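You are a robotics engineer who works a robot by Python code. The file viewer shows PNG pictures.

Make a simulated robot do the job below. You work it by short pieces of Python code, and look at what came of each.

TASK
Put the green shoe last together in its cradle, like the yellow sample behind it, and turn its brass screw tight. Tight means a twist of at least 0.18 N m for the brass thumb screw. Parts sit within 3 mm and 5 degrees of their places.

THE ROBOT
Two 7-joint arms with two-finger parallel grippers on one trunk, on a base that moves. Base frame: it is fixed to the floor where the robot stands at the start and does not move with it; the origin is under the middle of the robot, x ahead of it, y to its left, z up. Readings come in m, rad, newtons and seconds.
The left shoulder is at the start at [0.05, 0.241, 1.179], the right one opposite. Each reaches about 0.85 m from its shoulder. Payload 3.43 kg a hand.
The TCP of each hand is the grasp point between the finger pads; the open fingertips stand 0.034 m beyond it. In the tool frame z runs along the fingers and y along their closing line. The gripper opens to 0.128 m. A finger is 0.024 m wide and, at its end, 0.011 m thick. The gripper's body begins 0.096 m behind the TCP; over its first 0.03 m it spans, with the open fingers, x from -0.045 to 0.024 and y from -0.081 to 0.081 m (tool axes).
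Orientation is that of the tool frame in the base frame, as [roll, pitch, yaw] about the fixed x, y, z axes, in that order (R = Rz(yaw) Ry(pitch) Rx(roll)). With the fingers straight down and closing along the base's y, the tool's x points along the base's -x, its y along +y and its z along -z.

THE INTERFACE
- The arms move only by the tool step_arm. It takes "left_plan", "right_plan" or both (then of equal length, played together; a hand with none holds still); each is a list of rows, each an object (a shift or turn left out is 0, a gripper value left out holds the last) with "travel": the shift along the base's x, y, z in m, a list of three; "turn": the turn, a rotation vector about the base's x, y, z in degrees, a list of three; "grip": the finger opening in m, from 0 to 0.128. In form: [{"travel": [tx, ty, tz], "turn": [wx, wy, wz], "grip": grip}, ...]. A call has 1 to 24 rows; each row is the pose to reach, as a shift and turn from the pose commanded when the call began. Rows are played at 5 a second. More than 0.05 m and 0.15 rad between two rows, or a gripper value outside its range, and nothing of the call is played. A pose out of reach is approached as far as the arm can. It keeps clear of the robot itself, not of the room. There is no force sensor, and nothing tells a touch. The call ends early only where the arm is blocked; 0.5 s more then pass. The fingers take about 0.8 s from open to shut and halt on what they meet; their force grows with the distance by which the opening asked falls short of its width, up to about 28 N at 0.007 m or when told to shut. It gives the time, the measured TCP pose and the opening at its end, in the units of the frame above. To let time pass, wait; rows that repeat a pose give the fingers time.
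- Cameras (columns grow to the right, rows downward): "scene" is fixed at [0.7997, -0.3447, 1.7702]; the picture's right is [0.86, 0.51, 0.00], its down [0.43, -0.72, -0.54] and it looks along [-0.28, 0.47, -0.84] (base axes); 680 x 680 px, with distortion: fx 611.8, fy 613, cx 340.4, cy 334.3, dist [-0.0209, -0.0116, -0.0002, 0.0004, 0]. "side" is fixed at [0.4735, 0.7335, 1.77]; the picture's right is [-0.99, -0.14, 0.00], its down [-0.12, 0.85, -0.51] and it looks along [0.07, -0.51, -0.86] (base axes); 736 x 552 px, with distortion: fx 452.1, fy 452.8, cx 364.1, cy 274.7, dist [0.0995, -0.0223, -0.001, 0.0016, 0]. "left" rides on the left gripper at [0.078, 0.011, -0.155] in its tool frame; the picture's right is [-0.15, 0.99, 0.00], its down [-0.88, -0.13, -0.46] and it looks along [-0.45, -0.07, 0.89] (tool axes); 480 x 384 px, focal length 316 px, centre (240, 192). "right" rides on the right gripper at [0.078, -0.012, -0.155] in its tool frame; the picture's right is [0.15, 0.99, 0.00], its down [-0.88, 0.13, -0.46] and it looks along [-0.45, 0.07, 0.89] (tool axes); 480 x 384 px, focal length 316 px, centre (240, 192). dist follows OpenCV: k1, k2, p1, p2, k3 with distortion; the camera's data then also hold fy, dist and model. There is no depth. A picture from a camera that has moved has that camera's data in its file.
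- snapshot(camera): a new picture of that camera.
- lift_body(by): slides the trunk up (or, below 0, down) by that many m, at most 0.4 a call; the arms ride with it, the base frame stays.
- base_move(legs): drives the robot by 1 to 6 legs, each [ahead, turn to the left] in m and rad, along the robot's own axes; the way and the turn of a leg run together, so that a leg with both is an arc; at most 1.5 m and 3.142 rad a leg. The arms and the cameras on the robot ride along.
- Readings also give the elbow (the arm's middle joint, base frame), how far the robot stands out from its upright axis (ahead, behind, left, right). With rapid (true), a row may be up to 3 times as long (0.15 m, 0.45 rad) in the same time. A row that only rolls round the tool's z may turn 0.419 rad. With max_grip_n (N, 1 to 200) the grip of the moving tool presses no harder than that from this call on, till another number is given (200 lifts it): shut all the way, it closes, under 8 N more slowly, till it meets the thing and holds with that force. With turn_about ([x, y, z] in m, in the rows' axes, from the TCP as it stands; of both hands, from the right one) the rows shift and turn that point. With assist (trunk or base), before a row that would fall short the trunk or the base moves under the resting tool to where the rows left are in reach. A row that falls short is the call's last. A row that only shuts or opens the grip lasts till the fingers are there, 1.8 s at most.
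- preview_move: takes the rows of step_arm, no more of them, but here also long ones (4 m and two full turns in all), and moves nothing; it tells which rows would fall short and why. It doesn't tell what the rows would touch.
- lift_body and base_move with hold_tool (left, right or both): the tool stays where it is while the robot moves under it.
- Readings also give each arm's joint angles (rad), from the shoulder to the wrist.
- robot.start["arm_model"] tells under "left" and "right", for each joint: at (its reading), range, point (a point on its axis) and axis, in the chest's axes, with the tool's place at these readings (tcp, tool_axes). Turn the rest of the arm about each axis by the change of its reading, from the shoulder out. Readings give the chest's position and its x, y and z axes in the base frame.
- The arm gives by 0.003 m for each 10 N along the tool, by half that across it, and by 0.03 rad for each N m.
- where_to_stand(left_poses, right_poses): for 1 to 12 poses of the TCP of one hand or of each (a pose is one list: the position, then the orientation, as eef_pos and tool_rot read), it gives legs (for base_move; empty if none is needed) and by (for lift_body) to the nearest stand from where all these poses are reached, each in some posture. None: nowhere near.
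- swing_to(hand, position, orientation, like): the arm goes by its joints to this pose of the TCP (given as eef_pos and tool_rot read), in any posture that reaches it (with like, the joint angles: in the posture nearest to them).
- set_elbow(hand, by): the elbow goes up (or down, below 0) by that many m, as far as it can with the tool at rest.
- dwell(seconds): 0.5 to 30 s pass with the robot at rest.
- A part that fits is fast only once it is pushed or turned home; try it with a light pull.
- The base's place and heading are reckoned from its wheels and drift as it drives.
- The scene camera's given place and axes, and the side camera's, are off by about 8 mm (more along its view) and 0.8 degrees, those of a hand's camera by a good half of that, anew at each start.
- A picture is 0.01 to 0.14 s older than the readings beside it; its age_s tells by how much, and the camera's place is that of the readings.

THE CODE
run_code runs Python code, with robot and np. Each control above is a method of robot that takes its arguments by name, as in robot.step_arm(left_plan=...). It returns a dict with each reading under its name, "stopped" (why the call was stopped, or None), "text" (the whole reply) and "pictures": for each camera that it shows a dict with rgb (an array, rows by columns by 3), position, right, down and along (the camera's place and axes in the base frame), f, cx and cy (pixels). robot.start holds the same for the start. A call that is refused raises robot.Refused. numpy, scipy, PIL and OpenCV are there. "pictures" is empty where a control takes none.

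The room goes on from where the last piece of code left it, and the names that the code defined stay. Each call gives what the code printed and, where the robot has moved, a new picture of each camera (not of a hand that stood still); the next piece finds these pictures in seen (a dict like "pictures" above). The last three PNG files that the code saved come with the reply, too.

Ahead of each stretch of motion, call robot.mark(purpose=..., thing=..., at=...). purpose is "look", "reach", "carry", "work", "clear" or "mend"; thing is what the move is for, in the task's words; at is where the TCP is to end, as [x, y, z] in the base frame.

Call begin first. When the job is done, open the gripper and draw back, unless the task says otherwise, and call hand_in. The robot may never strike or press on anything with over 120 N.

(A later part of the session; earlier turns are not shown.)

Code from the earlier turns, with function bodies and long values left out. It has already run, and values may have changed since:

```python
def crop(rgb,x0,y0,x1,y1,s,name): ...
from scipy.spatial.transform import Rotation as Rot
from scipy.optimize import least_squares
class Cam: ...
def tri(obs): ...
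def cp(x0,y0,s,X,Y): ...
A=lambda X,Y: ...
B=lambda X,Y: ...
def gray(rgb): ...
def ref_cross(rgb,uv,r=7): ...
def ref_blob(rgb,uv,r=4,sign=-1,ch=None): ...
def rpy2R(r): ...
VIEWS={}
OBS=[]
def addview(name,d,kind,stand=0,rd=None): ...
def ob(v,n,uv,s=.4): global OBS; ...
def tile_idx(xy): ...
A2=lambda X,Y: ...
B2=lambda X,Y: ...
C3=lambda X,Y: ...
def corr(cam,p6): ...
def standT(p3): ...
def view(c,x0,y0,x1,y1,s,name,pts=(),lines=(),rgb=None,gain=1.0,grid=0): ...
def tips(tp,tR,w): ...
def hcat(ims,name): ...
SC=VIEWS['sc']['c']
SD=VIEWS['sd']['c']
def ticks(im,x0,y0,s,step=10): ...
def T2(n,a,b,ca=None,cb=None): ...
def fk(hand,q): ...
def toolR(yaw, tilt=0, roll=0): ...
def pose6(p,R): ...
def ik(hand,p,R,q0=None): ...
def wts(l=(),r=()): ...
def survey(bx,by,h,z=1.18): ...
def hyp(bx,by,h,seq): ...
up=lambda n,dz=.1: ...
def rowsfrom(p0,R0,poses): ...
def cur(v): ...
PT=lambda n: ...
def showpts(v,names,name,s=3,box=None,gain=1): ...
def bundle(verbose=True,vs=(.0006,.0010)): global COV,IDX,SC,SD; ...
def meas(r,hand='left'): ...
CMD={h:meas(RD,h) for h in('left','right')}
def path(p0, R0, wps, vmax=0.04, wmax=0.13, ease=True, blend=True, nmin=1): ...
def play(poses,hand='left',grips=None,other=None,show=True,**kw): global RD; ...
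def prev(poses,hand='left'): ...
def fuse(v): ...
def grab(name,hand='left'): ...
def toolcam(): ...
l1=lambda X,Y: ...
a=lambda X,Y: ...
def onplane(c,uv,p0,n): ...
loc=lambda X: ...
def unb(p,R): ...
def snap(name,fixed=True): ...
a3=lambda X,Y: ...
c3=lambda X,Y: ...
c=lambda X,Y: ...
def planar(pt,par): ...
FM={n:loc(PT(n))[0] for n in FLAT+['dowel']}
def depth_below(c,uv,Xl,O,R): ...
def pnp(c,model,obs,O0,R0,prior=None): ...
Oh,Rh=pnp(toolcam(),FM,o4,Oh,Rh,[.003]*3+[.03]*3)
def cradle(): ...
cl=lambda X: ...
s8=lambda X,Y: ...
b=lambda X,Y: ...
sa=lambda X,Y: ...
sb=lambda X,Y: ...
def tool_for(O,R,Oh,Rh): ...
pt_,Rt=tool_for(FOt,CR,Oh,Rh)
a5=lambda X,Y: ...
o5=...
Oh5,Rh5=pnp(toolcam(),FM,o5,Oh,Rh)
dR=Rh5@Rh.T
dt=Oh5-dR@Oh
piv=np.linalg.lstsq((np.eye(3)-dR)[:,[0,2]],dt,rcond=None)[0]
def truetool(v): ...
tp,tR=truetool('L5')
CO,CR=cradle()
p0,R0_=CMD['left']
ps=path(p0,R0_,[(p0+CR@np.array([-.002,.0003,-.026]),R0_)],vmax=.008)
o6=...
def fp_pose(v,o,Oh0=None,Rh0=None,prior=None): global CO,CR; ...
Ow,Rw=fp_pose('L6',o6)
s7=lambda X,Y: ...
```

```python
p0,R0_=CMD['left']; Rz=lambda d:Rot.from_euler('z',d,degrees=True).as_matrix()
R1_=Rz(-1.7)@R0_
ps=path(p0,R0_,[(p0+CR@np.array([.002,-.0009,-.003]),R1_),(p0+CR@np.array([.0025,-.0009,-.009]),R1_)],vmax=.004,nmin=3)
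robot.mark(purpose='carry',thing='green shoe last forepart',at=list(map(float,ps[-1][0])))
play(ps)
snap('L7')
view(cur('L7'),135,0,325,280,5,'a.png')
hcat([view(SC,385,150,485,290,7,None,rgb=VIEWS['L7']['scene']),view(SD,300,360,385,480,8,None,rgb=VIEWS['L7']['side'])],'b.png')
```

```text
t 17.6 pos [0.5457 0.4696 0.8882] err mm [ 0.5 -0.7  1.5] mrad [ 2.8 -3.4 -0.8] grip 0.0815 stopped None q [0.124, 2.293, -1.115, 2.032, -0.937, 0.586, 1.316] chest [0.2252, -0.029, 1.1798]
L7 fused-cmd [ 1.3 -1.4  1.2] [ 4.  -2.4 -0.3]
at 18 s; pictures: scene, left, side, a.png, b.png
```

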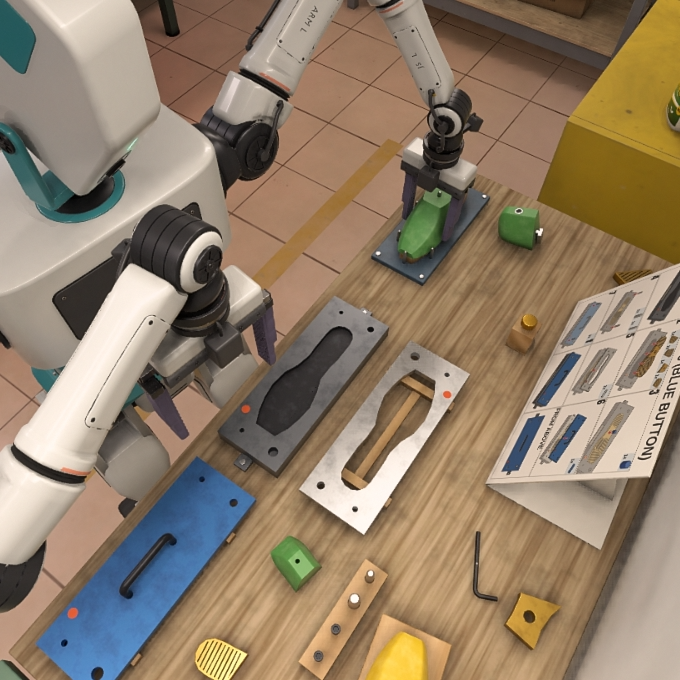

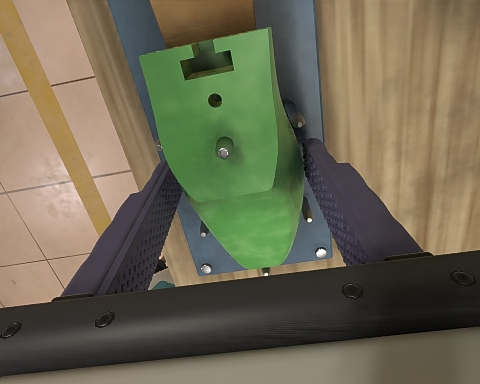

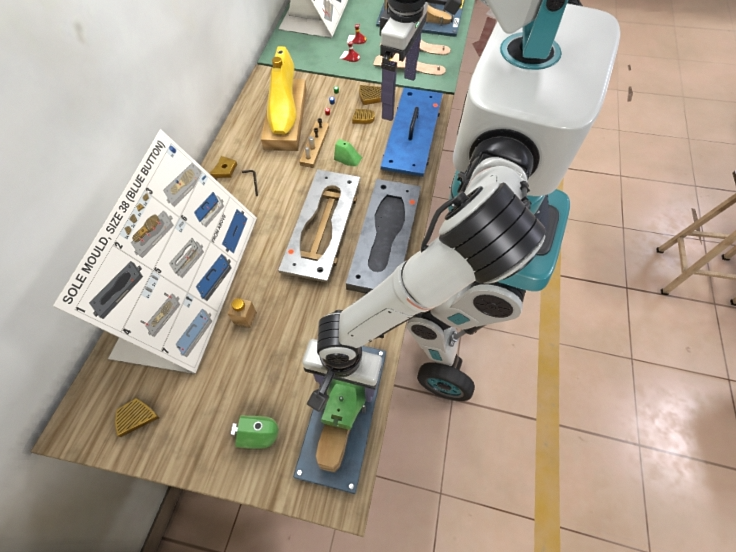

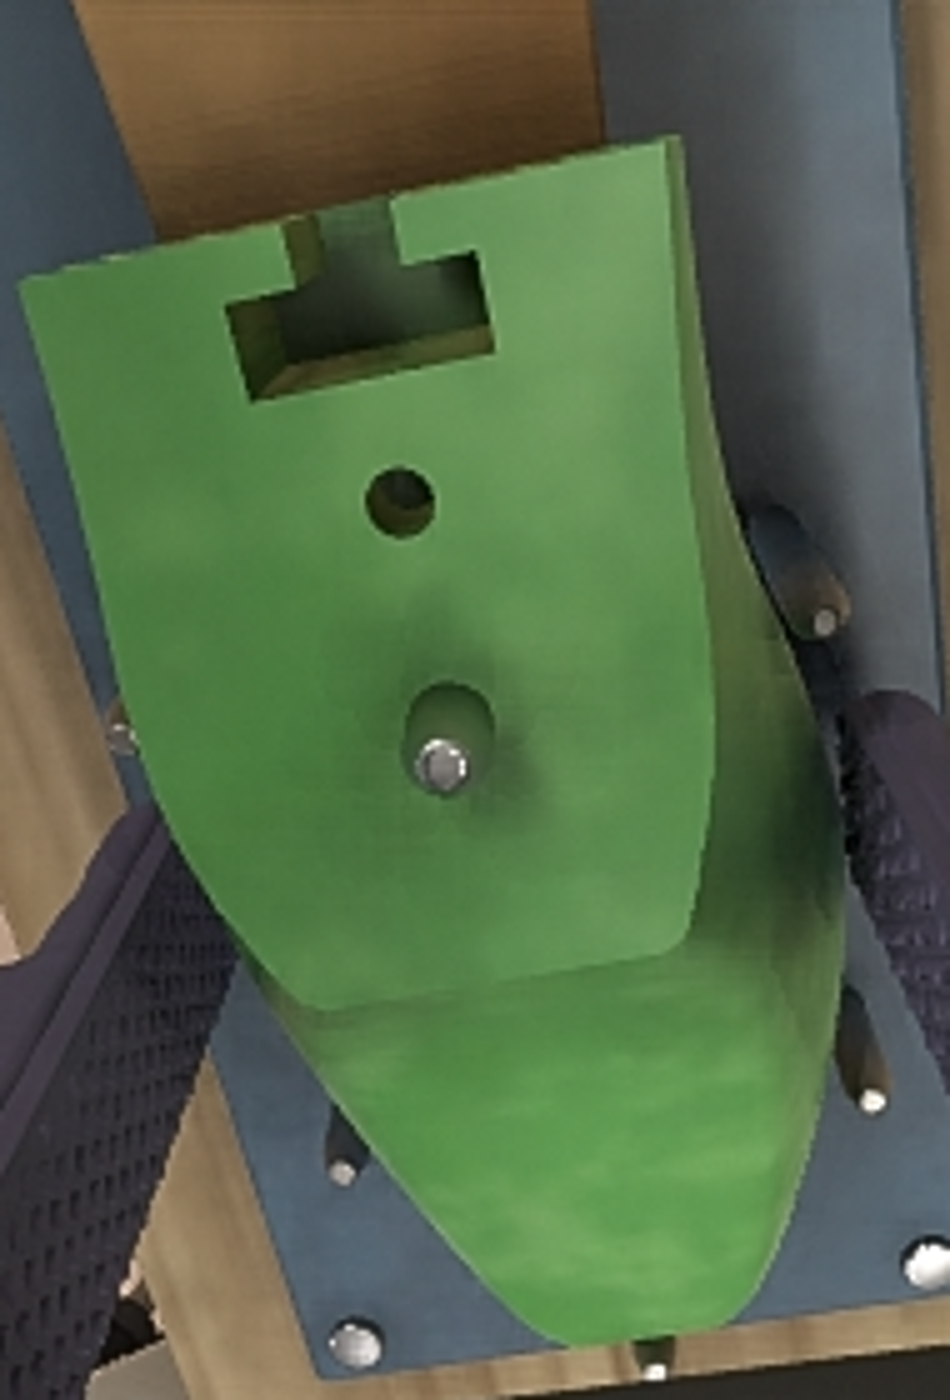

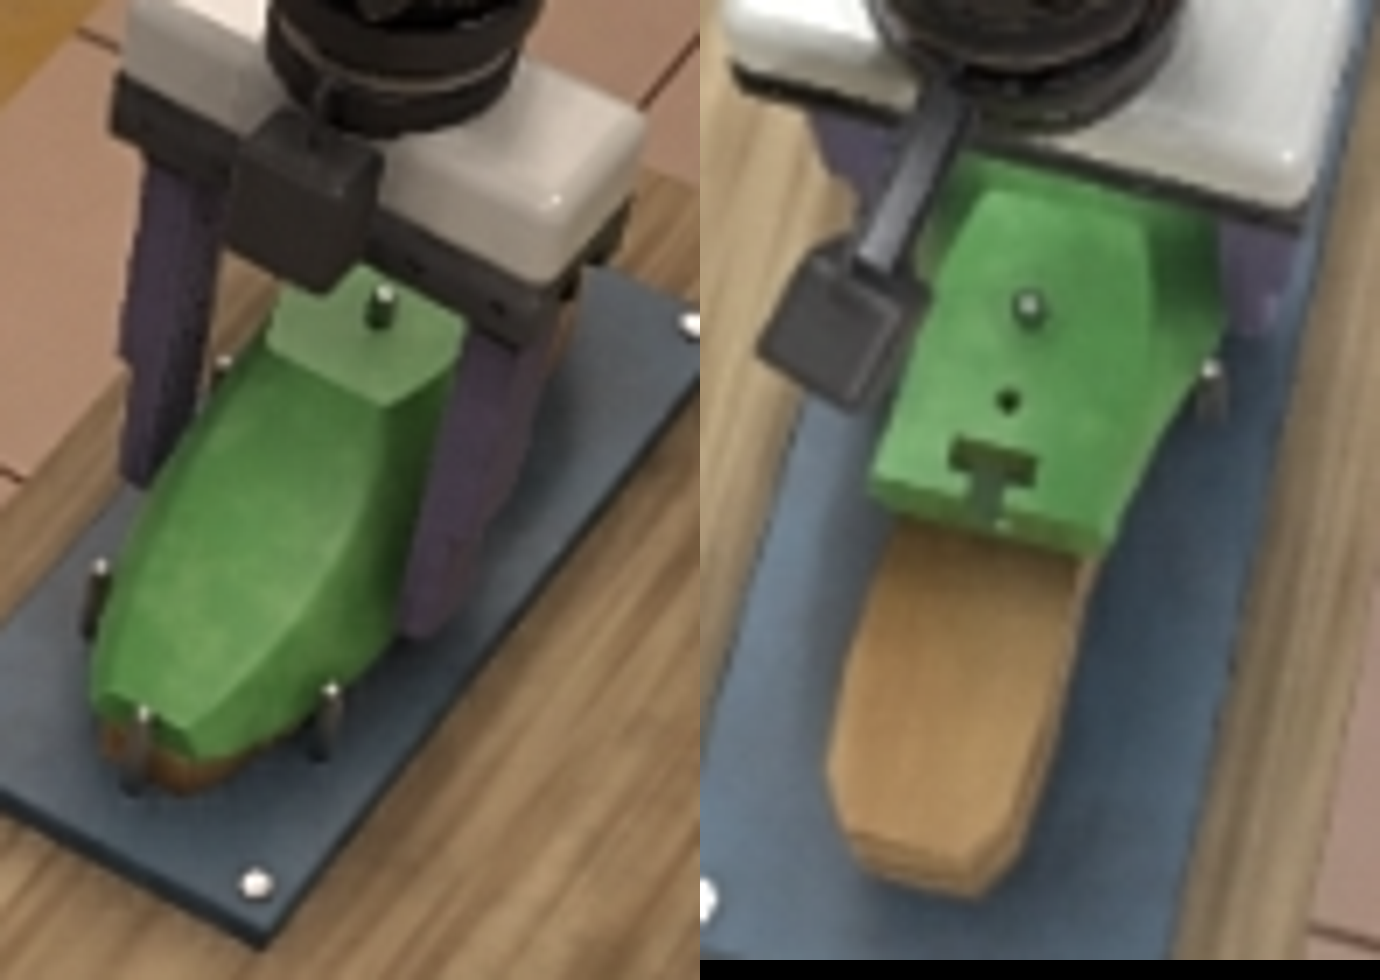

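```python
for n,uv in {'scr+-':(929,1263),'scr--':(356,1343),'pin2+':(825,621),'pin1+':(873,1100),'pin1-':(343,1171),'pin_toe':(656,1371),'pin2-':(120,739)}.items(): ob('L7',n,a5(*uv),.3)
pts=bundle(False)
o7={n:a5(*uv) for n,uv in {'fb+':(18,283),'fb-':(665,140),'slF+':(250,404),'slF-':(496,352),'slB+':(224,304),'slB-':(477,250),'dowel':(441,765),'fp_hole':(400,502),'nkB+':(280,225),'nkB-':(389,201),'nkF+':(294,288),'nkF-':(403,266),'ff+':(303,1010),'ff-':(685,945)}.items()}
Ow,Rw=fp_pose('L7',o7)
for n in['pin_toe','pin1+','pin1-','pin2+','pin2-']: print(n,np.round(cl(PT(n))[0]*1e3,1))
```

```text
pnp rms px 0.21878810991624748 sd [0.  0.  0.3 7.8 5.3 1.4]
in hand [ 0.0765 -0.0034 -0.0204] [-0.444   0.0333 -2.2169]
origin in cradle [[-0.0448 -0.0005  0.9082]] [-0.4235 -0.4131  0.2202] tcp [[ 0.0319 -0.      0.8884]]
hinge [[ 0.0406 -0.0006  0.8518]] toe [[0.1155 0.0037 0.8543]] back bottom [[-0.0446 -0.0007  0.8762]]
pin_toe [119.    2.9 862. ]
pin1+ [ 78.7  39.8 858.1]
pin1- [ 77.2 -35.9 858.1]
pin2+ [  4.8  38.  874.6]
pin2- [  3.7 -41.8 874.1]
at 18 s; pictures: none, as the robot has not moved
```

```python
FOc,FRc=Ow.copy(),Rw.copy()
sa=lambda X,Y:cp(492,198,12,X,Y); sb=lambda X,Y:cp(225,408,12,X-720,Y)
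hA=tri([(SC,sa(516,240)),(SD,sb(905,117))])[0]; hB=tri([(SC,sa(556,143)),(SD,sb(877,280))])[0]
HO=(hA+hB)/2; print(HO,PT('thimble'))
Rg=toolR(5,13.5); HR=Rg@np.diag([1,-1,-1])
pg=HO+HR@np.array([-.030,0,-.025]); ph=pg-.085*Rg[:,2]; print(pg,ph)
p0,R0_=CMD['left']
ps=path(p0,R0_,[(p0+[0,0,.06],R0_),(p0+[.015,.012,.09],toolR(75,1)),(ph+[-.02,-.02,.025],toolR(20,11)),(ph,Rg)],vmax=.03)
print(len(ps))
if prev(ps):
    robot.mark(purpose='clear',thing='green shoe last forepart',at=list(map(float,p0+[0,0,.06])))
    play([CMD['left']],grips=[.1])
    robot.mark(purpose='reach',thing='green shoe last heel',at=list(map(float,pg)))
    play(ps,grips=[.1]*len(ps))
    snap('L8')
    view(cur('L8'),160,20,310,200,7,'a.png')
    hcat([view(SC,385,150,485,290,7,None,rgb=VIEWS['L8']['scene']),view(SD,300,340,385,480,7,None,rgb=VIEWS['L8']['side'])],'b.png')
```

```text
[0.7281 0.5698 0.8942] [0.6948 0.5664 0.8879]
[0.7048 0.5677 0.8629] [0.6851 0.566  0.9455]
14
every row is in reach
t 18.6 pos [0.5451 0.4703 0.885 ] err mm [-0.1  0.  -1.7] mrad [-1.2  5.2  0.1] grip 0.0997 stopped None q [0.119, 2.286, -1.114, 2.026, -0.937, 0.59, 1.314] chest [0.2253, -0.0287, 1.1796]
t 21.9 pos [0.6861 0.5662 0.9458] err mm [1.  0.2 0.3] mrad [ 0.3  3.7 -1.1] grip 0.0997 stopped None q [0.478, 2.007, -0.998, 1.503, -1.077, 0.929, -0.152] chest [0.2254, -0.0286, 1.1801]
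L8 fused-cmd [-0.  -0.5  0.1] [ 0.3  3.8 -0.9]
at 22 s; pictures: scene, left, side, a.png, b.png
```

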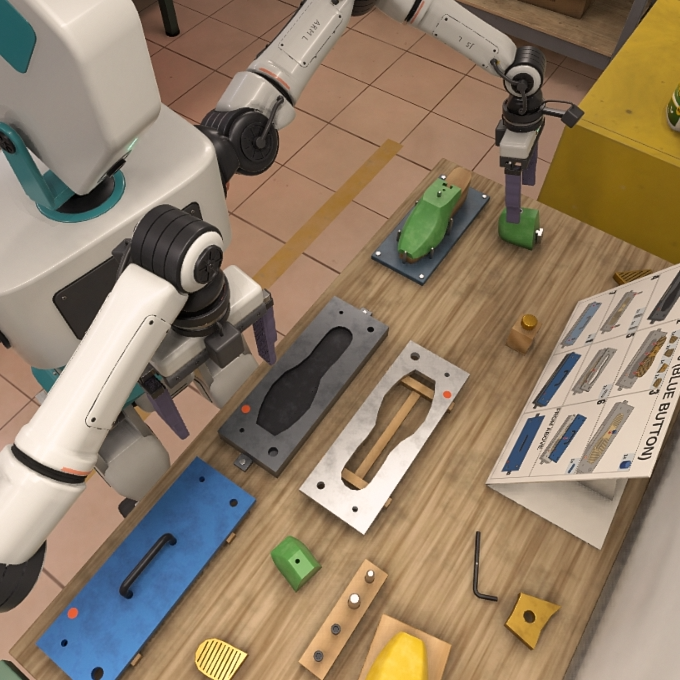

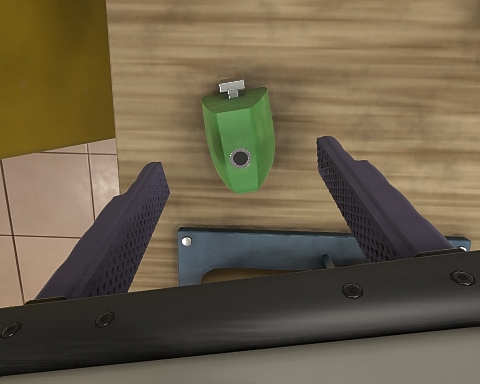

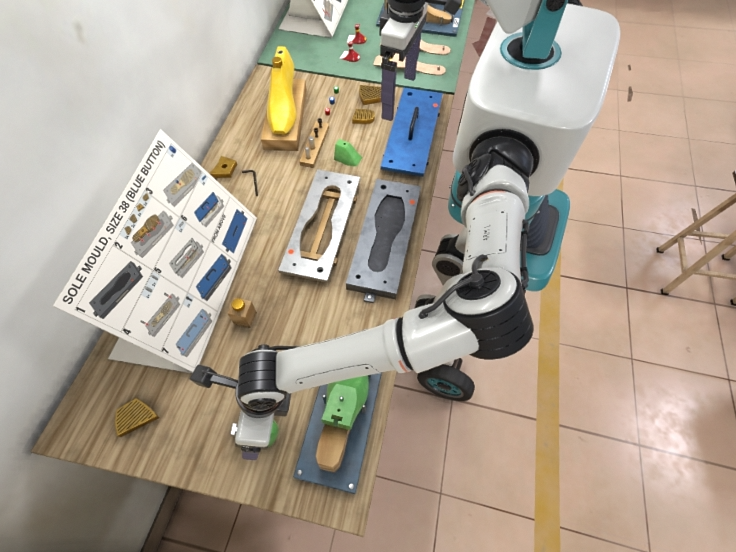

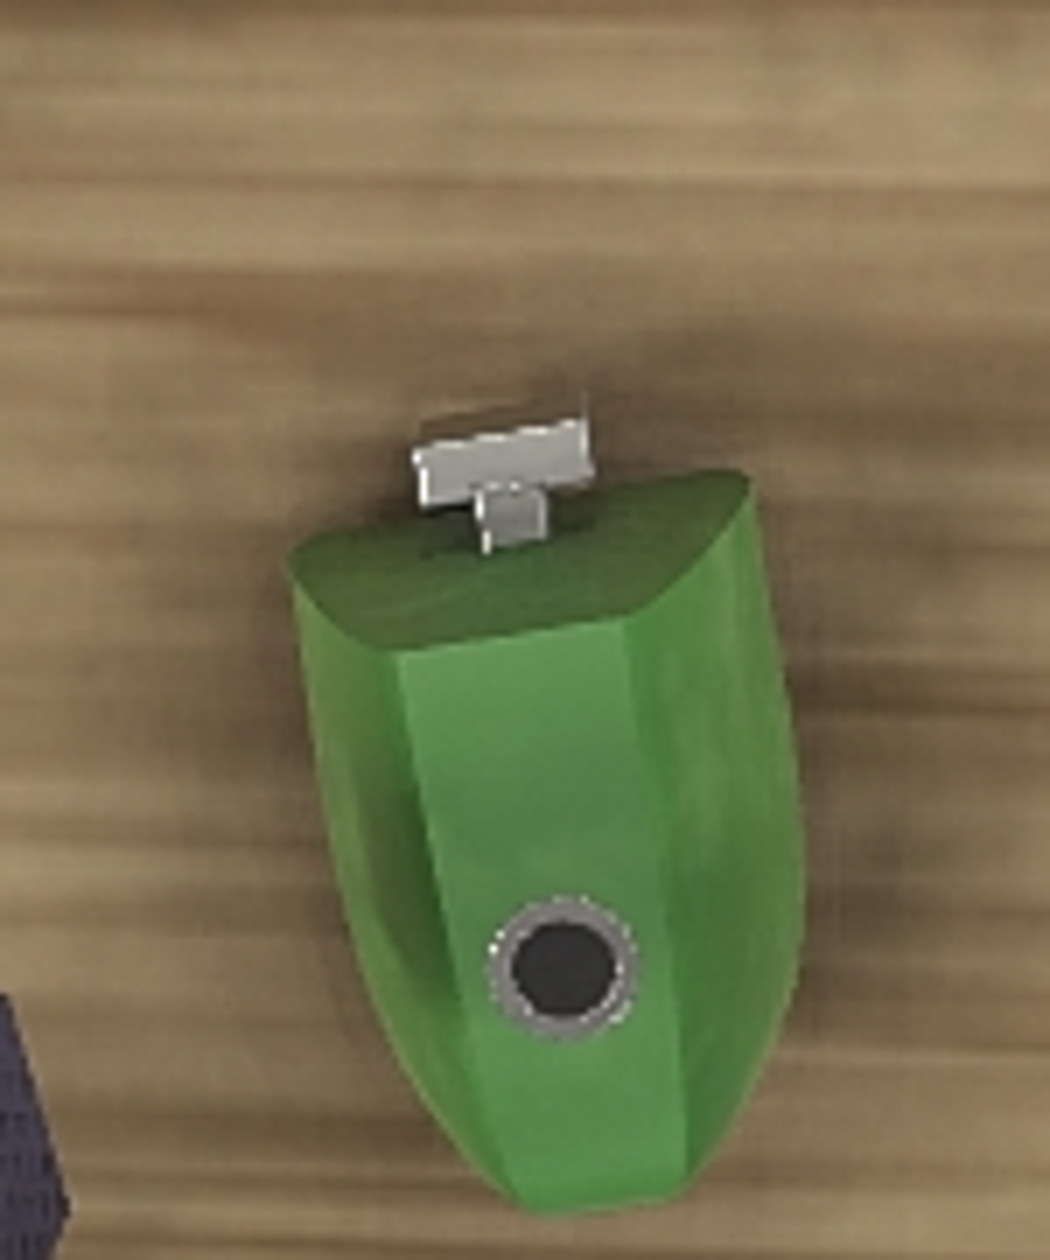

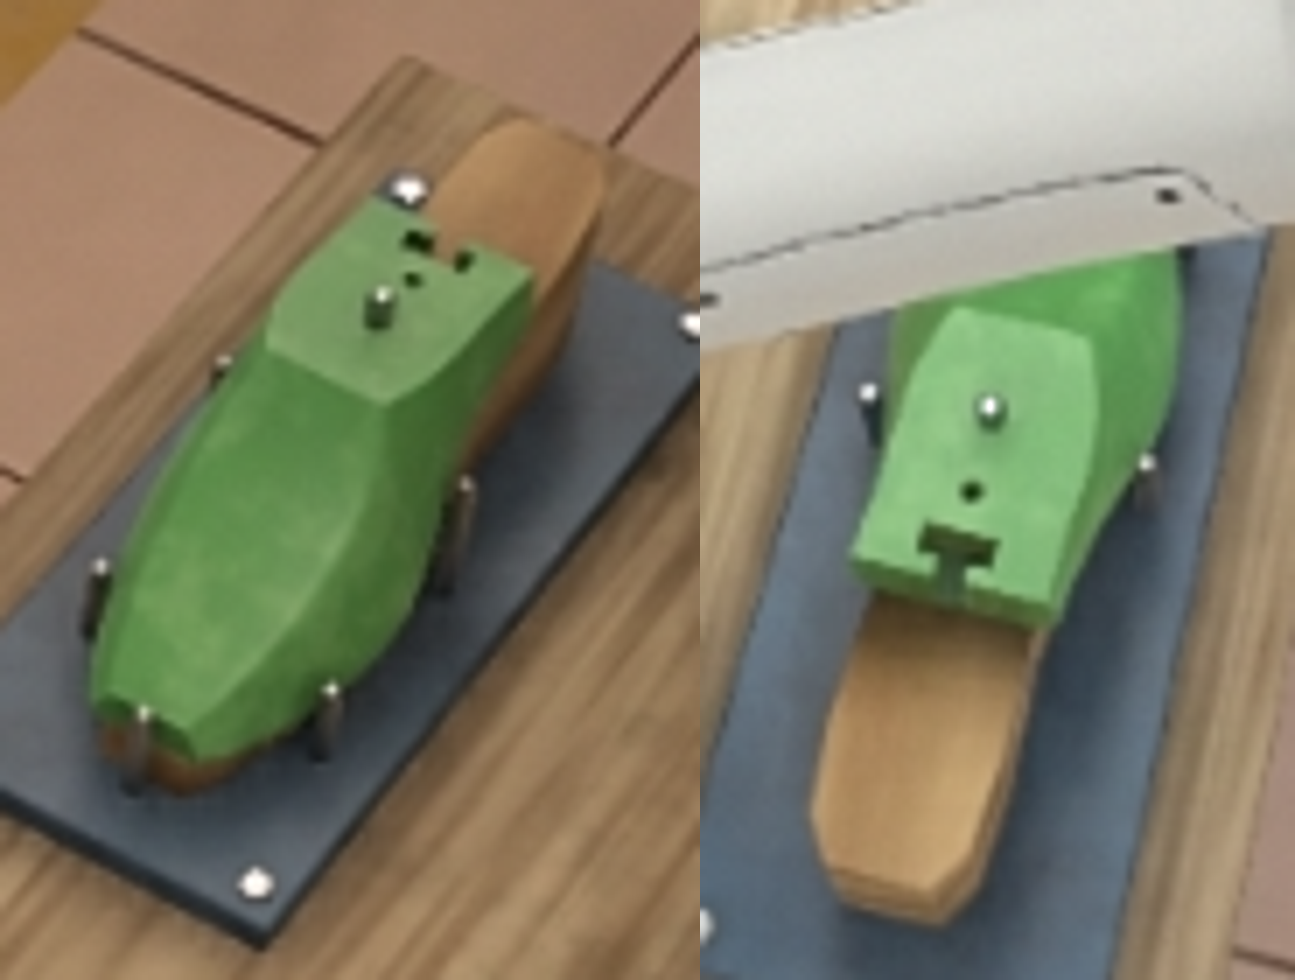

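```python
hcat([view(cur('L2'),248,200,345,280,10,None,gain=1.3)],'a.png')
view(cur('L8'),195,70,280,125,14,'b.png',gain=1.2)
view(cur('L8'),170,220,480,290,4,'c.png',pts=[PT(n) for n in['scr++','scr+-','pin2+']])
```

```text
at 22 s; pictures: a.png, b.png, c.png
```

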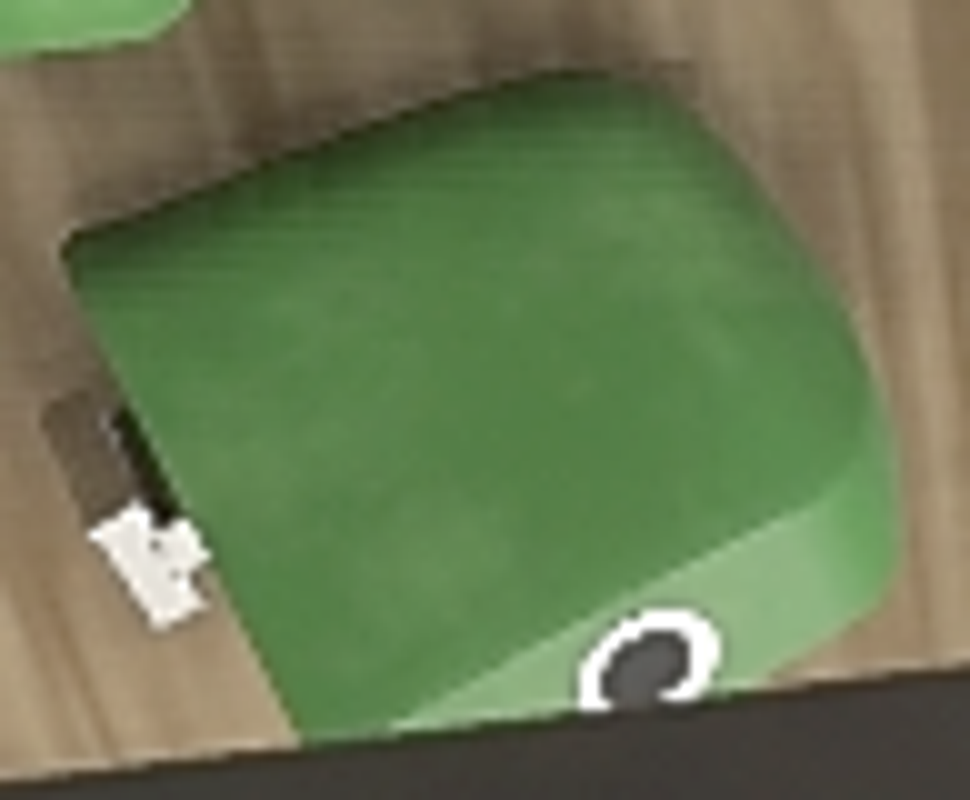

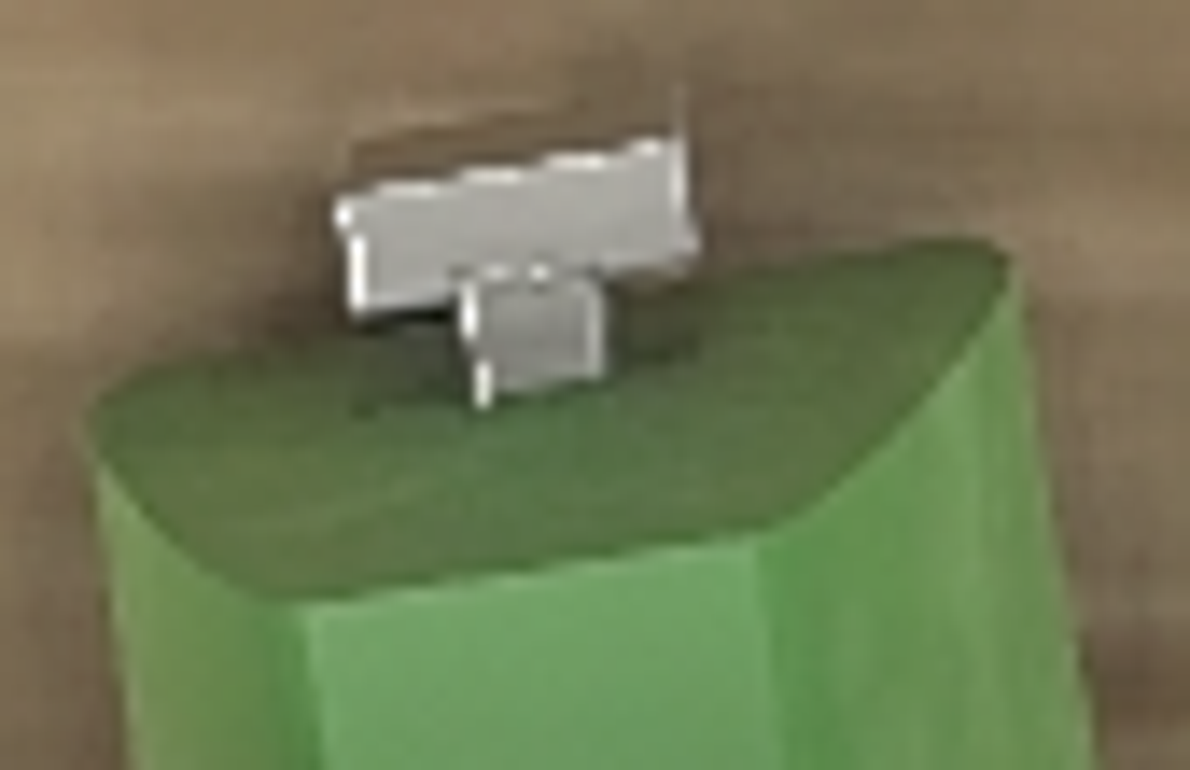

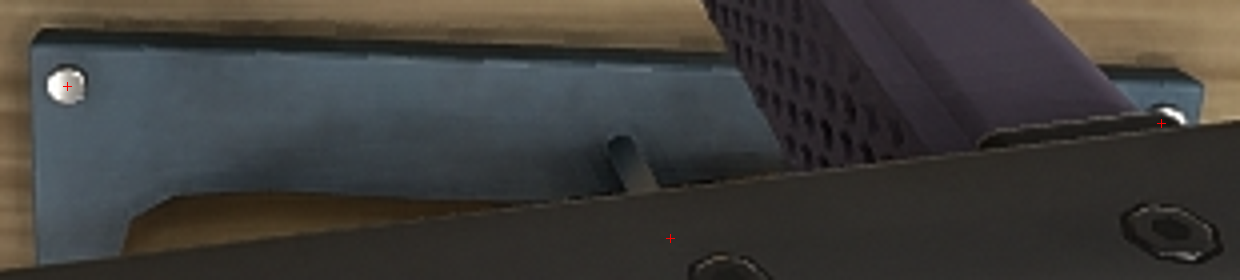

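```python
a8=lambda X,Y:cp(160,20,7,X,Y); k8=lambda X,Y:cp(195,70,14,X,Y); k2=lambda X,Y:cp(248,200,10,X,Y)
ob('L8','scr++',cp(170,220,4,67,85),.3); ob('L8','thimble',a8(563,968),.25); ob('L2','thimble',k2(647,668),.4)
ob('L8','ht-',k8(756,535),.35); ob('L8','ht+',k8(300,606),.35)
ob('sc','ht-',sa(516,240),.5); ob('sd','ht-',sb(905,117),.5); ob('sc','ht+',sa(556,143),.5); ob('sd','ht+',sb(877,280),.5)
for n,(u8,u2) in {'kF-':((685,136),(89,533)),'kF+':((335,198),(162,632)),'kB-':((700,262),(138,503)),'kB+':((352,320),(208,602)),'kR-':((608,378),(186,516)),'kR+':((474,402),(212,555)),'kFb-':((682,85),(40,412))}.items():
    ob('L8',n,k8(*u8),.4); ob('L2',n,k2(*u2),.45)
ob('sc','kF-',sa(590,455),.6); ob('sc','kF+',sa(615,362),.6); ob('sd','kF-',sb(815,178),.6); ob('sd','kF+',sb(788,318),.6)
pts=bundle()
for n in['thimble','ht-','ht+','kF-','kF+','kB-','kB+','kR-','kR+','kFb-']: print(n,PT(n))
hm=(PT('ht-')+PT('ht+'))/2; kr=(PT('kR-')+PT('kR+'))/2
ey=(PT('ht+')-PT('ht-'))+(PT('kF+')-PT('kF-'))+(PT('kB+')-PT('kB-')); ey/=np.linalg.norm(ey)
ez=hm-kr; print('ez',ez/np.linalg.norm(ez),np.linalg.norm(ez),'ex',(hm-PT('thimble'))/np.linalg.norm(hm-PT('thimble')),'ey',ey)
```

```text
scene [3.8 7.6 2.9] [-0.44  0.97  0.55] +- [2.1 1.  1.8] [0.02 0.07 0.12]
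side [ 2.3  3.8 12.9] [-0.03 -0.33 -0.16] +- [1.4 1.3 1.4] [0.06 0.08 0.11]
left [ 0.4 -0.4 -2.1] [-0.26 -0.04  0.41] +- [0.4 0.4 0.7] [0.08 0.08 0.11]
right [ 2.6  3.6 -2.7] [-0.42 -0.31 -0.21] +- [1.1 1.1 1.2] [0.09 0.08 0.12]
stand [-0.0019  0.0007  0.0015] cost 69.16934480159888 233
   L0 [ 0.3 -0.4  0.1  0.4  0.   0.7]
   R0 [-0.3  0.2 -0.2 -0.4 -0.2 -0.7]
   L1 [ 0.1  0.2  0.2 -0.3 -0.  -0.1]
   R1 [ 0.4 -0.1  0.1  0.2  0.1  0.6]
   L2 [-0.2 -0.1 -0.   0.4  0.4 -0.7]
   L3 [ 0.  -0.4  0.4 -0.1 -0.4  0.2]
   L5 [-0.3 -0.   0.3  0.1 -0.1 -0.2]
   L6 [ 0.2  0.1 -0.5 -0.2 -0.1  0.3]
   L7 [-0.4  0.4 -0.4 -0.3 -0.  -0.1]
   L8 [ 0.2 -0.  -0.5  0.1  0.1 -0. ]
  out L2 kR- [ 1.41 -0.14]
  out L2 kR+ [ 1.49 -0.14]
thimble [0.695  0.5666 0.8875]
ht- [0.7298 0.5583 0.8938]
ht+ [0.7278 0.5809 0.8938]
kF- [0.7523 0.5613 0.8535]
kF+ [0.7501 0.5813 0.8536]
kB- [0.7456 0.5609 0.8515]
kB+ [0.7438 0.581  0.8511]
kR- [0.74   0.5665 0.8507]
kR+ [0.7392 0.5743 0.8506]
kFb- [0.7571 0.5617 0.8324]
ez [-0.2425 -0.0191  0.97  ] 0.0445468694060921 ex [0.9791 0.0873 0.1838] ey [-0.0941  0.9955 -0.0053]
at 22 s; pictures: none, as the robot has not moved
```

```python
HR=toolR(5.3,13.7)@np.diag([1,-1,-1]); HO=hm.copy(); hl=lambda X:(np.atleast_2d(X)-HO)@HR
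for n in['thimble','ht-','ht+','kF-','kF+','kB-','kB+','kR-','kR+','kFb-']: print(n,np.round(hl(PT(n))[0]*1e3,1))
c8=cur('L8')
print('front face\n',np.round(hl(onplane(c8,[k8(*p) for p in[(756,535),(800,512),(900,420),(980,330),(1018,268),(990,240),(940,238),(300,606),(255,594),(180,545),(110,465),(88,415),(130,378),(200,360)]],HO,HR[:,0]))*1e3,1))
for z in(-.05,-.06): print(z,np.round(hl(onplane(c8,[a8(*p) for p in[(770,590),(790,700),(804,820),(803,950),(770,1070),(300,650),(318,780),(345,910),(385,1030)]],HO+z*HR[:,2],HR[:,2]))[:,:2].T*1e3,1))
print('top',np.round(hl(onplane(c8,[a8(*p) for p in[(520,1205),(685,1185),(490,1130),(685,1110)]],HO,HR[:,2]))*1e3,1))
print('table z_h at x=-.03', (0.820-(HO+HR@[-.03,0,0])[2])/HR[2,2])
c2=cur('L2')
print('side profile (L2) on y=-0.02',np.round(hl(onplane(c2,[k2(*p) for p in[(60,250),(300,150),(560,70),(660,85)]],HO-.022*HR[:,1],HR[:,1]))*1e3,1))
print('back profile (scene) on y=0',np.round(hl(onplane(SC,[sa(*p) for p in[(180,105),(110,190),(75,320),(80,440)]],HO-.005*HR[:,1],HR[:,1]))*1e3,1))
```

```text
thimble [-34.4   0.1   1.9]
ht- [ -0.1 -11.3   0. ]
ht+ [ 0.1 11.3 -0. ]
kF- [ 12.4 -10.5 -44.5]
kF+ [ 12.2   9.7 -44.4]
kB- [  5.5 -10.2 -44.9]
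kB+ [  5.4  10.  -45.3]
kR- [  0.3  -4.1 -44.5]
kR+ [  0.2   3.8 -44.6]
kFb- [ 12.2 -10.5 -66.2]
front face
 [[  0.  -11.3   0.1]
 [ -0.  -13.6  -3.2]
 [ -0.  -19.6 -20.4]
 [ -0.  -25.3 -40.5]
 [  0.  -28.8 -57.1]
 [  0.  -27.9 -67.7]
 [  0.  -25.1 -71.3]
 [  0.   11.3  -0.7]
 [ -0.   13.9  -4.8]
 [  0.   18.9 -18.9]
 [ -0.   25.2 -43.2]
 [ -0.   28.3 -59.7]
 [ -0.   26.6 -69.8]
 [ -0.   22.3 -72. ]]
-0.05 [[-11.1 -24.7 -40.  -57.2 -73.3  -9.2 -25.2 -42.4 -59.5]
 [-28.8 -29.7 -29.8 -27.8 -21.6  27.9  29.1  29.3  27.5]]
-0.06 [[-13.4 -27.5 -43.4 -61.2 -77.9 -11.4 -28.  -45.9 -63.6]
 [-29.5 -30.4 -30.4 -28.3 -22.   29.4  30.7  30.8  29. ]]
top [[-62.1   9.4   0. ]
 [-62.6  -9.   -0. ]
 [-52.4  11.1  -0. ]
 [-53.5 -10.2   0. ]]
table z_h at x=-.03 -0.06867362536912723
side profile (L2) on y=-0.02 [[  0.2 -22.  -76.8]
 [-31.1 -22.  -70.9]
 [-61.7 -22.  -60.5]
 [-69.8 -22.  -50. ]]
back profile (scene) on y=0 [[-56.5  -5.   13.3]
 [-68.1  -5.   -7.1]
 [-74.3  -5.  -37.2]
 [-73.7  -5.  -64.9]]
at 22 s; pictures: none, as the robot has not moved
```

```python
BIAS=[np.array([0,-.0003,-.0003]),np.array([0,.003,0])]
Rg=HR@np.diag([1,-1,-1]); pg=HO+HR@np.array([-.030,0,-.0282]); print(pg)
ps=path(*CMD['left'],[unb(pg-.04*Rg[:,2],Rg),unb(pg,Rg)],vmax=.02)
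if prev(ps):
    robot.mark(purpose='reach',thing='green shoe last heel',at=list(map(float,pg)))
    play(ps,grips=[.08]*len(ps))
    snap('L9')
    play([CMD['left']],grips=[0.0])
    snap('L10')
    view(cur('L9'),165,60,315,270,6,'a.png',gain=1.2); view(cur('L10'),165,60,315,270,6,'b.png',gain=1.2)
```

```text
[0.7064 0.5675 0.8593]
every row is in reach
t 23.5 pos [0.7059 0.5675 0.8602] err mm [-0.5 -0.3  0.6] mrad [2.7 1.4 2.1] grip 0.0796 stopped None q [0.401, 1.813, -1.021, 1.396, -1.166, 0.796, -0.119] chest [0.2254, -0.0286, 1.1801]
L9 fused-cmd [-0.4 -1.   0.8] [2.8 2.6 1.6]
t 24.7 pos [0.7058 0.5678 0.8601] err mm [-0.6 -0.   0.5] mrad [2.7 1.4 2.1] grip 0.0576 stopped None q [0.401, 1.813, -1.023, 1.396, -1.166, 0.794, -0.119] chest [0.2254, -0.0286, 1.1801]
L10 fused-cmd [-0.5 -0.7  0.7] [3.1 2.4 1.7]
at 25 s; pictures: scene, left, side, a.png, b.png
```

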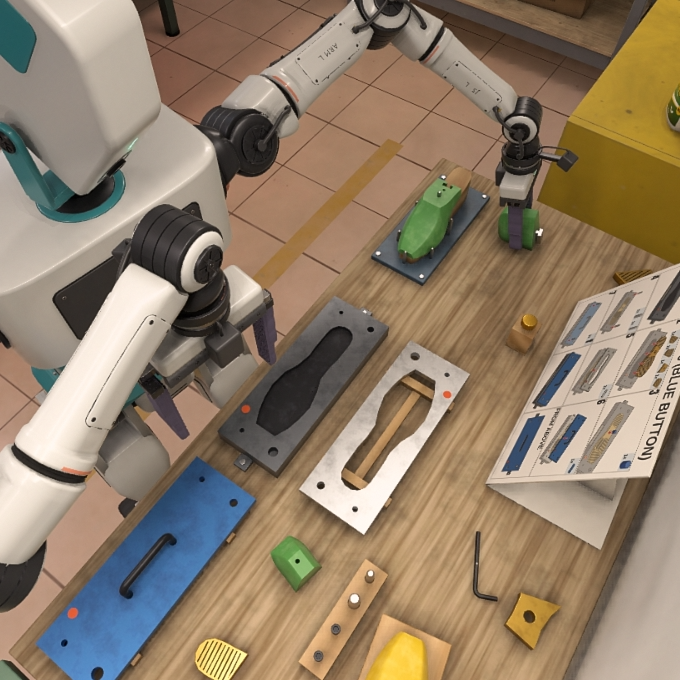

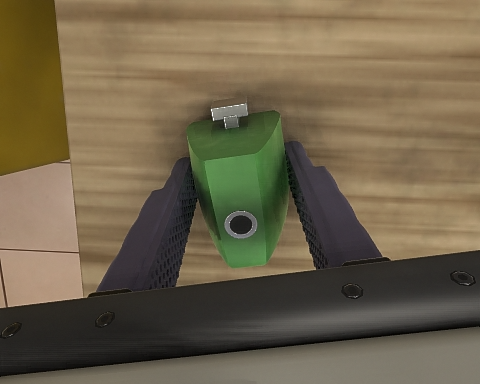

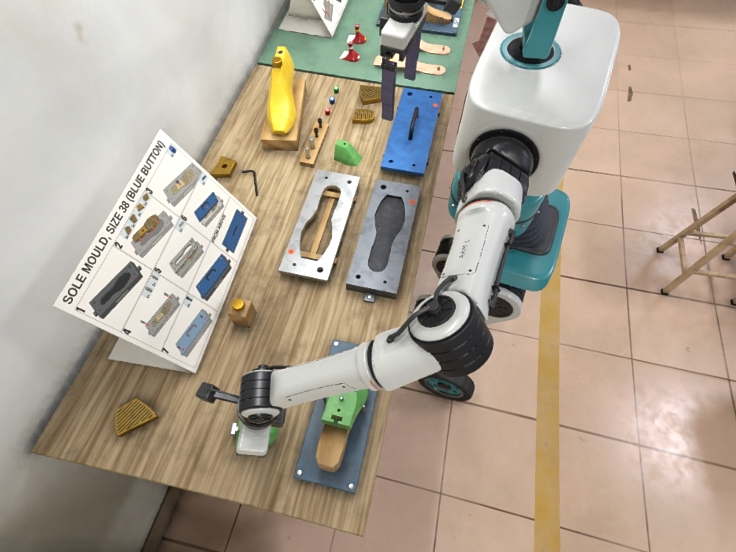

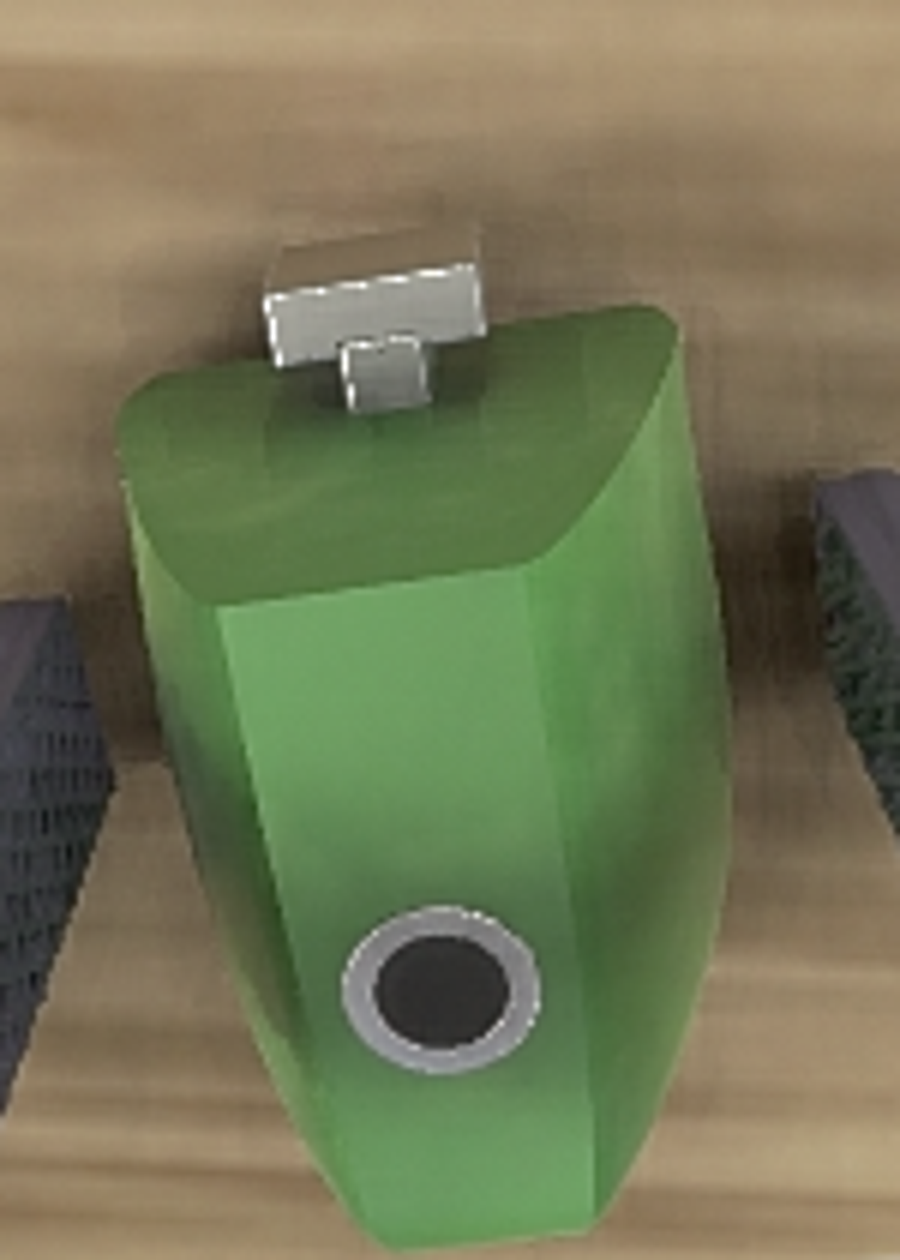

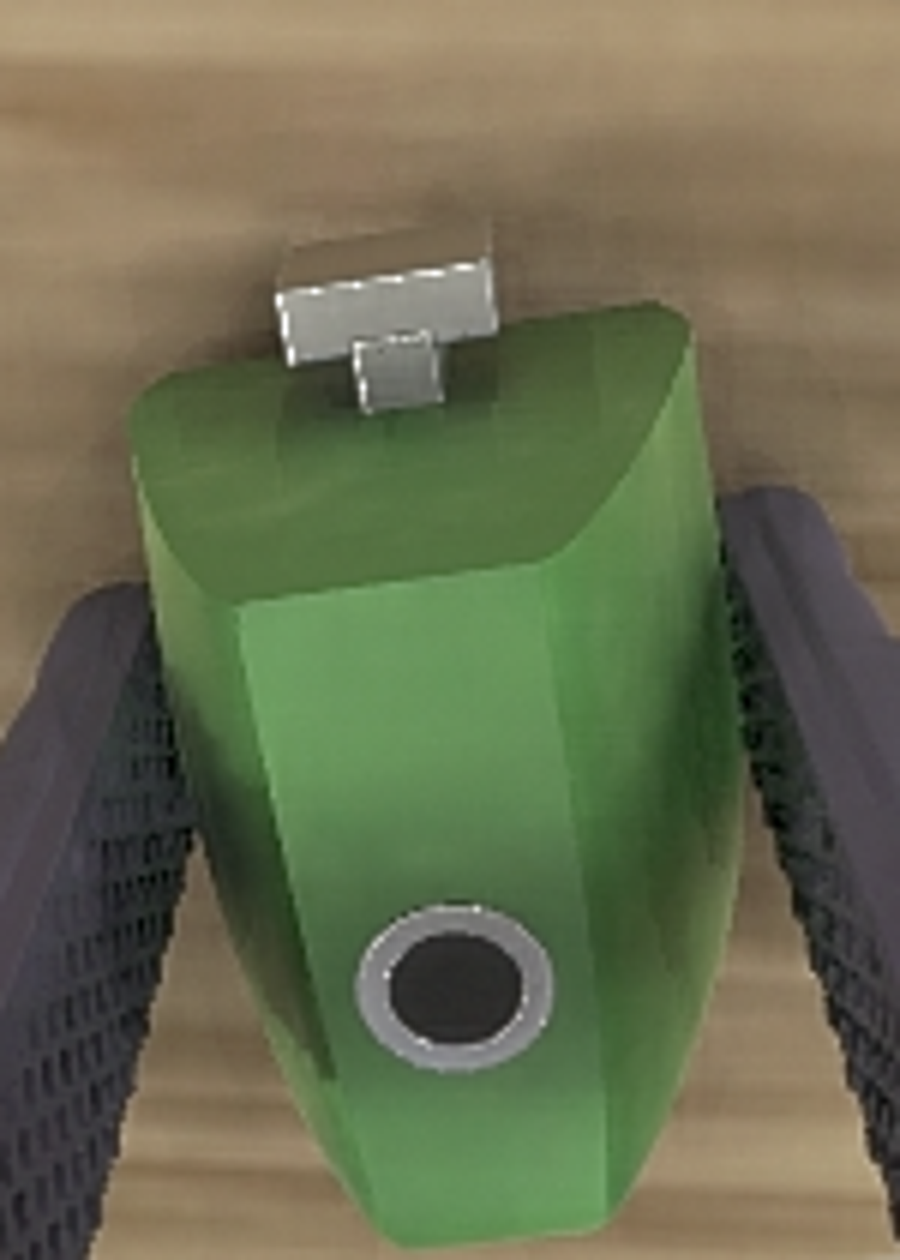

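```python
a9=lambda X,Y:cp(165,60,6,X,Y)
for n,uv in {'thimble':(442,991),'ht-':(520,565),'ht+':(217,606),'kF-':(481,262),'kF+':(264,295),'kB-':(489,336),'kB+':(275,368),'kR-':(432,405),'kR+':(348,415),'kFb-':(479,222)}.items(): ob('L9',n,a9(*uv),.3)
OBS=[o for o in OBS if not(o[0]=='L2' and o[1] in('kR-','kR+'))]
pts=bundle(False)
HN=['thimble','ht-','ht+','kF-','kF+','kB-','kB+','kR-','kR+','kFb-']
HO=(PT('ht-')+PT('ht+'))/2
for n in HN: print(n,np.round(hl(PT(n))[0]*1e3,2))
# symmetric model fitted to all views
def hmodel(x):
    tx,tz,tw,kz,kf,kb,kw,nw,kl=x
    return {'thimble':[tx,0,tz],'ht-':[0,-tw,0],'ht+':[0,tw,0],'kF-':[kf,-kw,kz],'kF+':[kf,kw,kz],'kB-':[kb,-kw,kz],'kB+':[kb,kw,kz],'kR-':[0,-nw,kz],'kR+':[0,nw,kz],'kFb-':[kf,-kw,kz-kl]}
hob=[o for o in OBS if o[1] in HN]
def f(x):
    M=hmodel(x[6:]); R=HR@Rot.from_rotvec(x[3:6]).as_matrix()
    return np.concatenate([(cur(v).proj(HO+x[:3]+R@M[n])[0]-uv)/s for v,n,uv,s in hob])
s=least_squares(f,np.r_[np.zeros(6),-.034,.002,.0113,-.0445,.012,.0053,.01,.004,.0216],x_scale=1e-3,loss='soft_l1')
print(s.cost,s.x*1e3); HM={k:np.array(v) for k,v in hmodel(s.x[6:]).items()}; HO=HO+s.x[:3]; HR=HR@Rot.from_rotvec(s.x[3:6]).as_matrix()
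tp,tR=truetool('L9'); HOh=tR.T@(HO-tp); HRh=tR.T@HR; F2=np.diag([1,-1,-1])
print('before',HOh,Rot.from_matrix(HRh@F2).as_rotvec(degrees=True))
o10={n:a9(*uv) for n,uv in {'thimble':(455,987),'ht-':(539,562),'ht+':(235,603),'kF-':(493,258),'kF+':(276,293),'kB-':(500,333),'kB+':(287,367),'kR-':(445,402),'kR+':(361,414),'kFb-':(491,219)}.items()}
HOh,HRh=pnp(toolcam(),HM,o10,HOh,HRh,[.002]*3+[.02]*3)
print('after',HOh,Rot.from_matrix(HRh@F2).as_rotvec(degrees=True))
Ow,Rw=fp_pose('L7',o7); FOc,FRc=Ow,Rw
kz=HM['kF-'][2]
RT=Rz(np.degrees(np.arctan2(FRc[1,0],FRc[0,0])))
pf,Rf=tool_for(FOc+[0,0,-kz],RT,HOh,HRh); print('final tcp',pf)
p0,R0_=CMD['left']; back=-RT[:,0]
BIAS=[np.array([0,-.001,0]),np.zeros(3)]
wps=[(p0+[0,0,.03],R0_),(p0+[-.01,0,.09],toolR(0,8)),(np.array([.65,.575,.985]),toolR(-35,2)),(pf+back*.015+[.015,0,.062],toolR(-85)),(pf+back*.006+[0,0,.052],Rf),unb(pf+back*.004+[0,0,.031],Rf)]
ps=path(p0,R0_,wps,vmax=.025,wmax=.12); print(len(ps))
if prev(ps):
    robot.mark(purpose='carry',thing='green shoe last heel',at=list(map(float,pf)))
    play(ps); snap('L11')
    view(cur('L11'),160,10,320,270,5,'a.png',gain=1.2)
    view(cur('L11'),190,50,280,140,12,'b.png',gain=1.2)
    hcat([view(SC,405,130,505,270,7,None,rgb=VIEWS['L11']['scene']),view(SD,300,380,385,500,8,None,rgb=VIEWS['L11']['side'])],'c.png')
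```

```text
thimble [-34.38  -0.04   1.71]
ht- [ -0.1  -11.2    0.01]
ht+ [ 0.1  11.2  -0.01]
kF- [ 12.42 -10.68 -44.65]
kF+ [ 12.42   9.33 -44.63]
kB- [  5.56 -10.43 -45.1 ]
kB+ [  5.52   9.72 -45.48]
kR- [ -0.43  -4.13 -46.6 ]
kR+ [ -1.08   4.16 -49.85]
kFb- [ 11.98 -10.71 -66.24]
10.945009894190793 [  0.0766  -0.0844   0.6576  -6.6339   4.7842  -3.7099 -34.6555   0.8156  11.166  -45.7507  12.2944   5.5712  10.08     3.9582  20.857 ]
before [ 0.0308 -0.0014 -0.0276] [-0.562  -0.2998  0.2761]
pnp rms px 0.19436753205521537 sd [0.2 0.1 0.4 2.5 2.8 3.7]
after [ 0.0308 -0.0001 -0.0273] [-0.4785 -0.2189  0.4444]
pnp rms px 0.21878810991624723 sd [0.  0.  0.3 7.8 5.3 1.4]
in hand [ 0.0765 -0.0033 -0.0205] [-0.433   0.0581 -2.1989]
origin in cradle [[-0.0448 -0.0005  0.9083]] [-0.4336 -0.3862  0.2368] tcp [[ 0.0319 -0.0001  0.8884]]
hinge [[ 0.0406 -0.0006  0.8519]] toe [[0.1156 0.0037 0.8543]] back bottom [[-0.0445 -0.0007  0.8763]]
final tcp [0.5548 0.5758 0.9266]
20
every row is in reach
t 29.1 pos [0.556  0.5821 0.9569] err mm [ 0.9  1.3 -0.7] mrad [-0.2 -1.2  2.8] grip 0.0576 stopped None q [0.829, 2.176, -1.292, 1.634, -1.164, 1.203, -1.951] chest [0.2256, -0.0285, 1.1801]
L11 fused-cmd [ 0.9  0.5 -0.9] [-0.3 -0.8  1.8]
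at 29 s; pictures: scene, left, side, a.png, b.png, c.png
```

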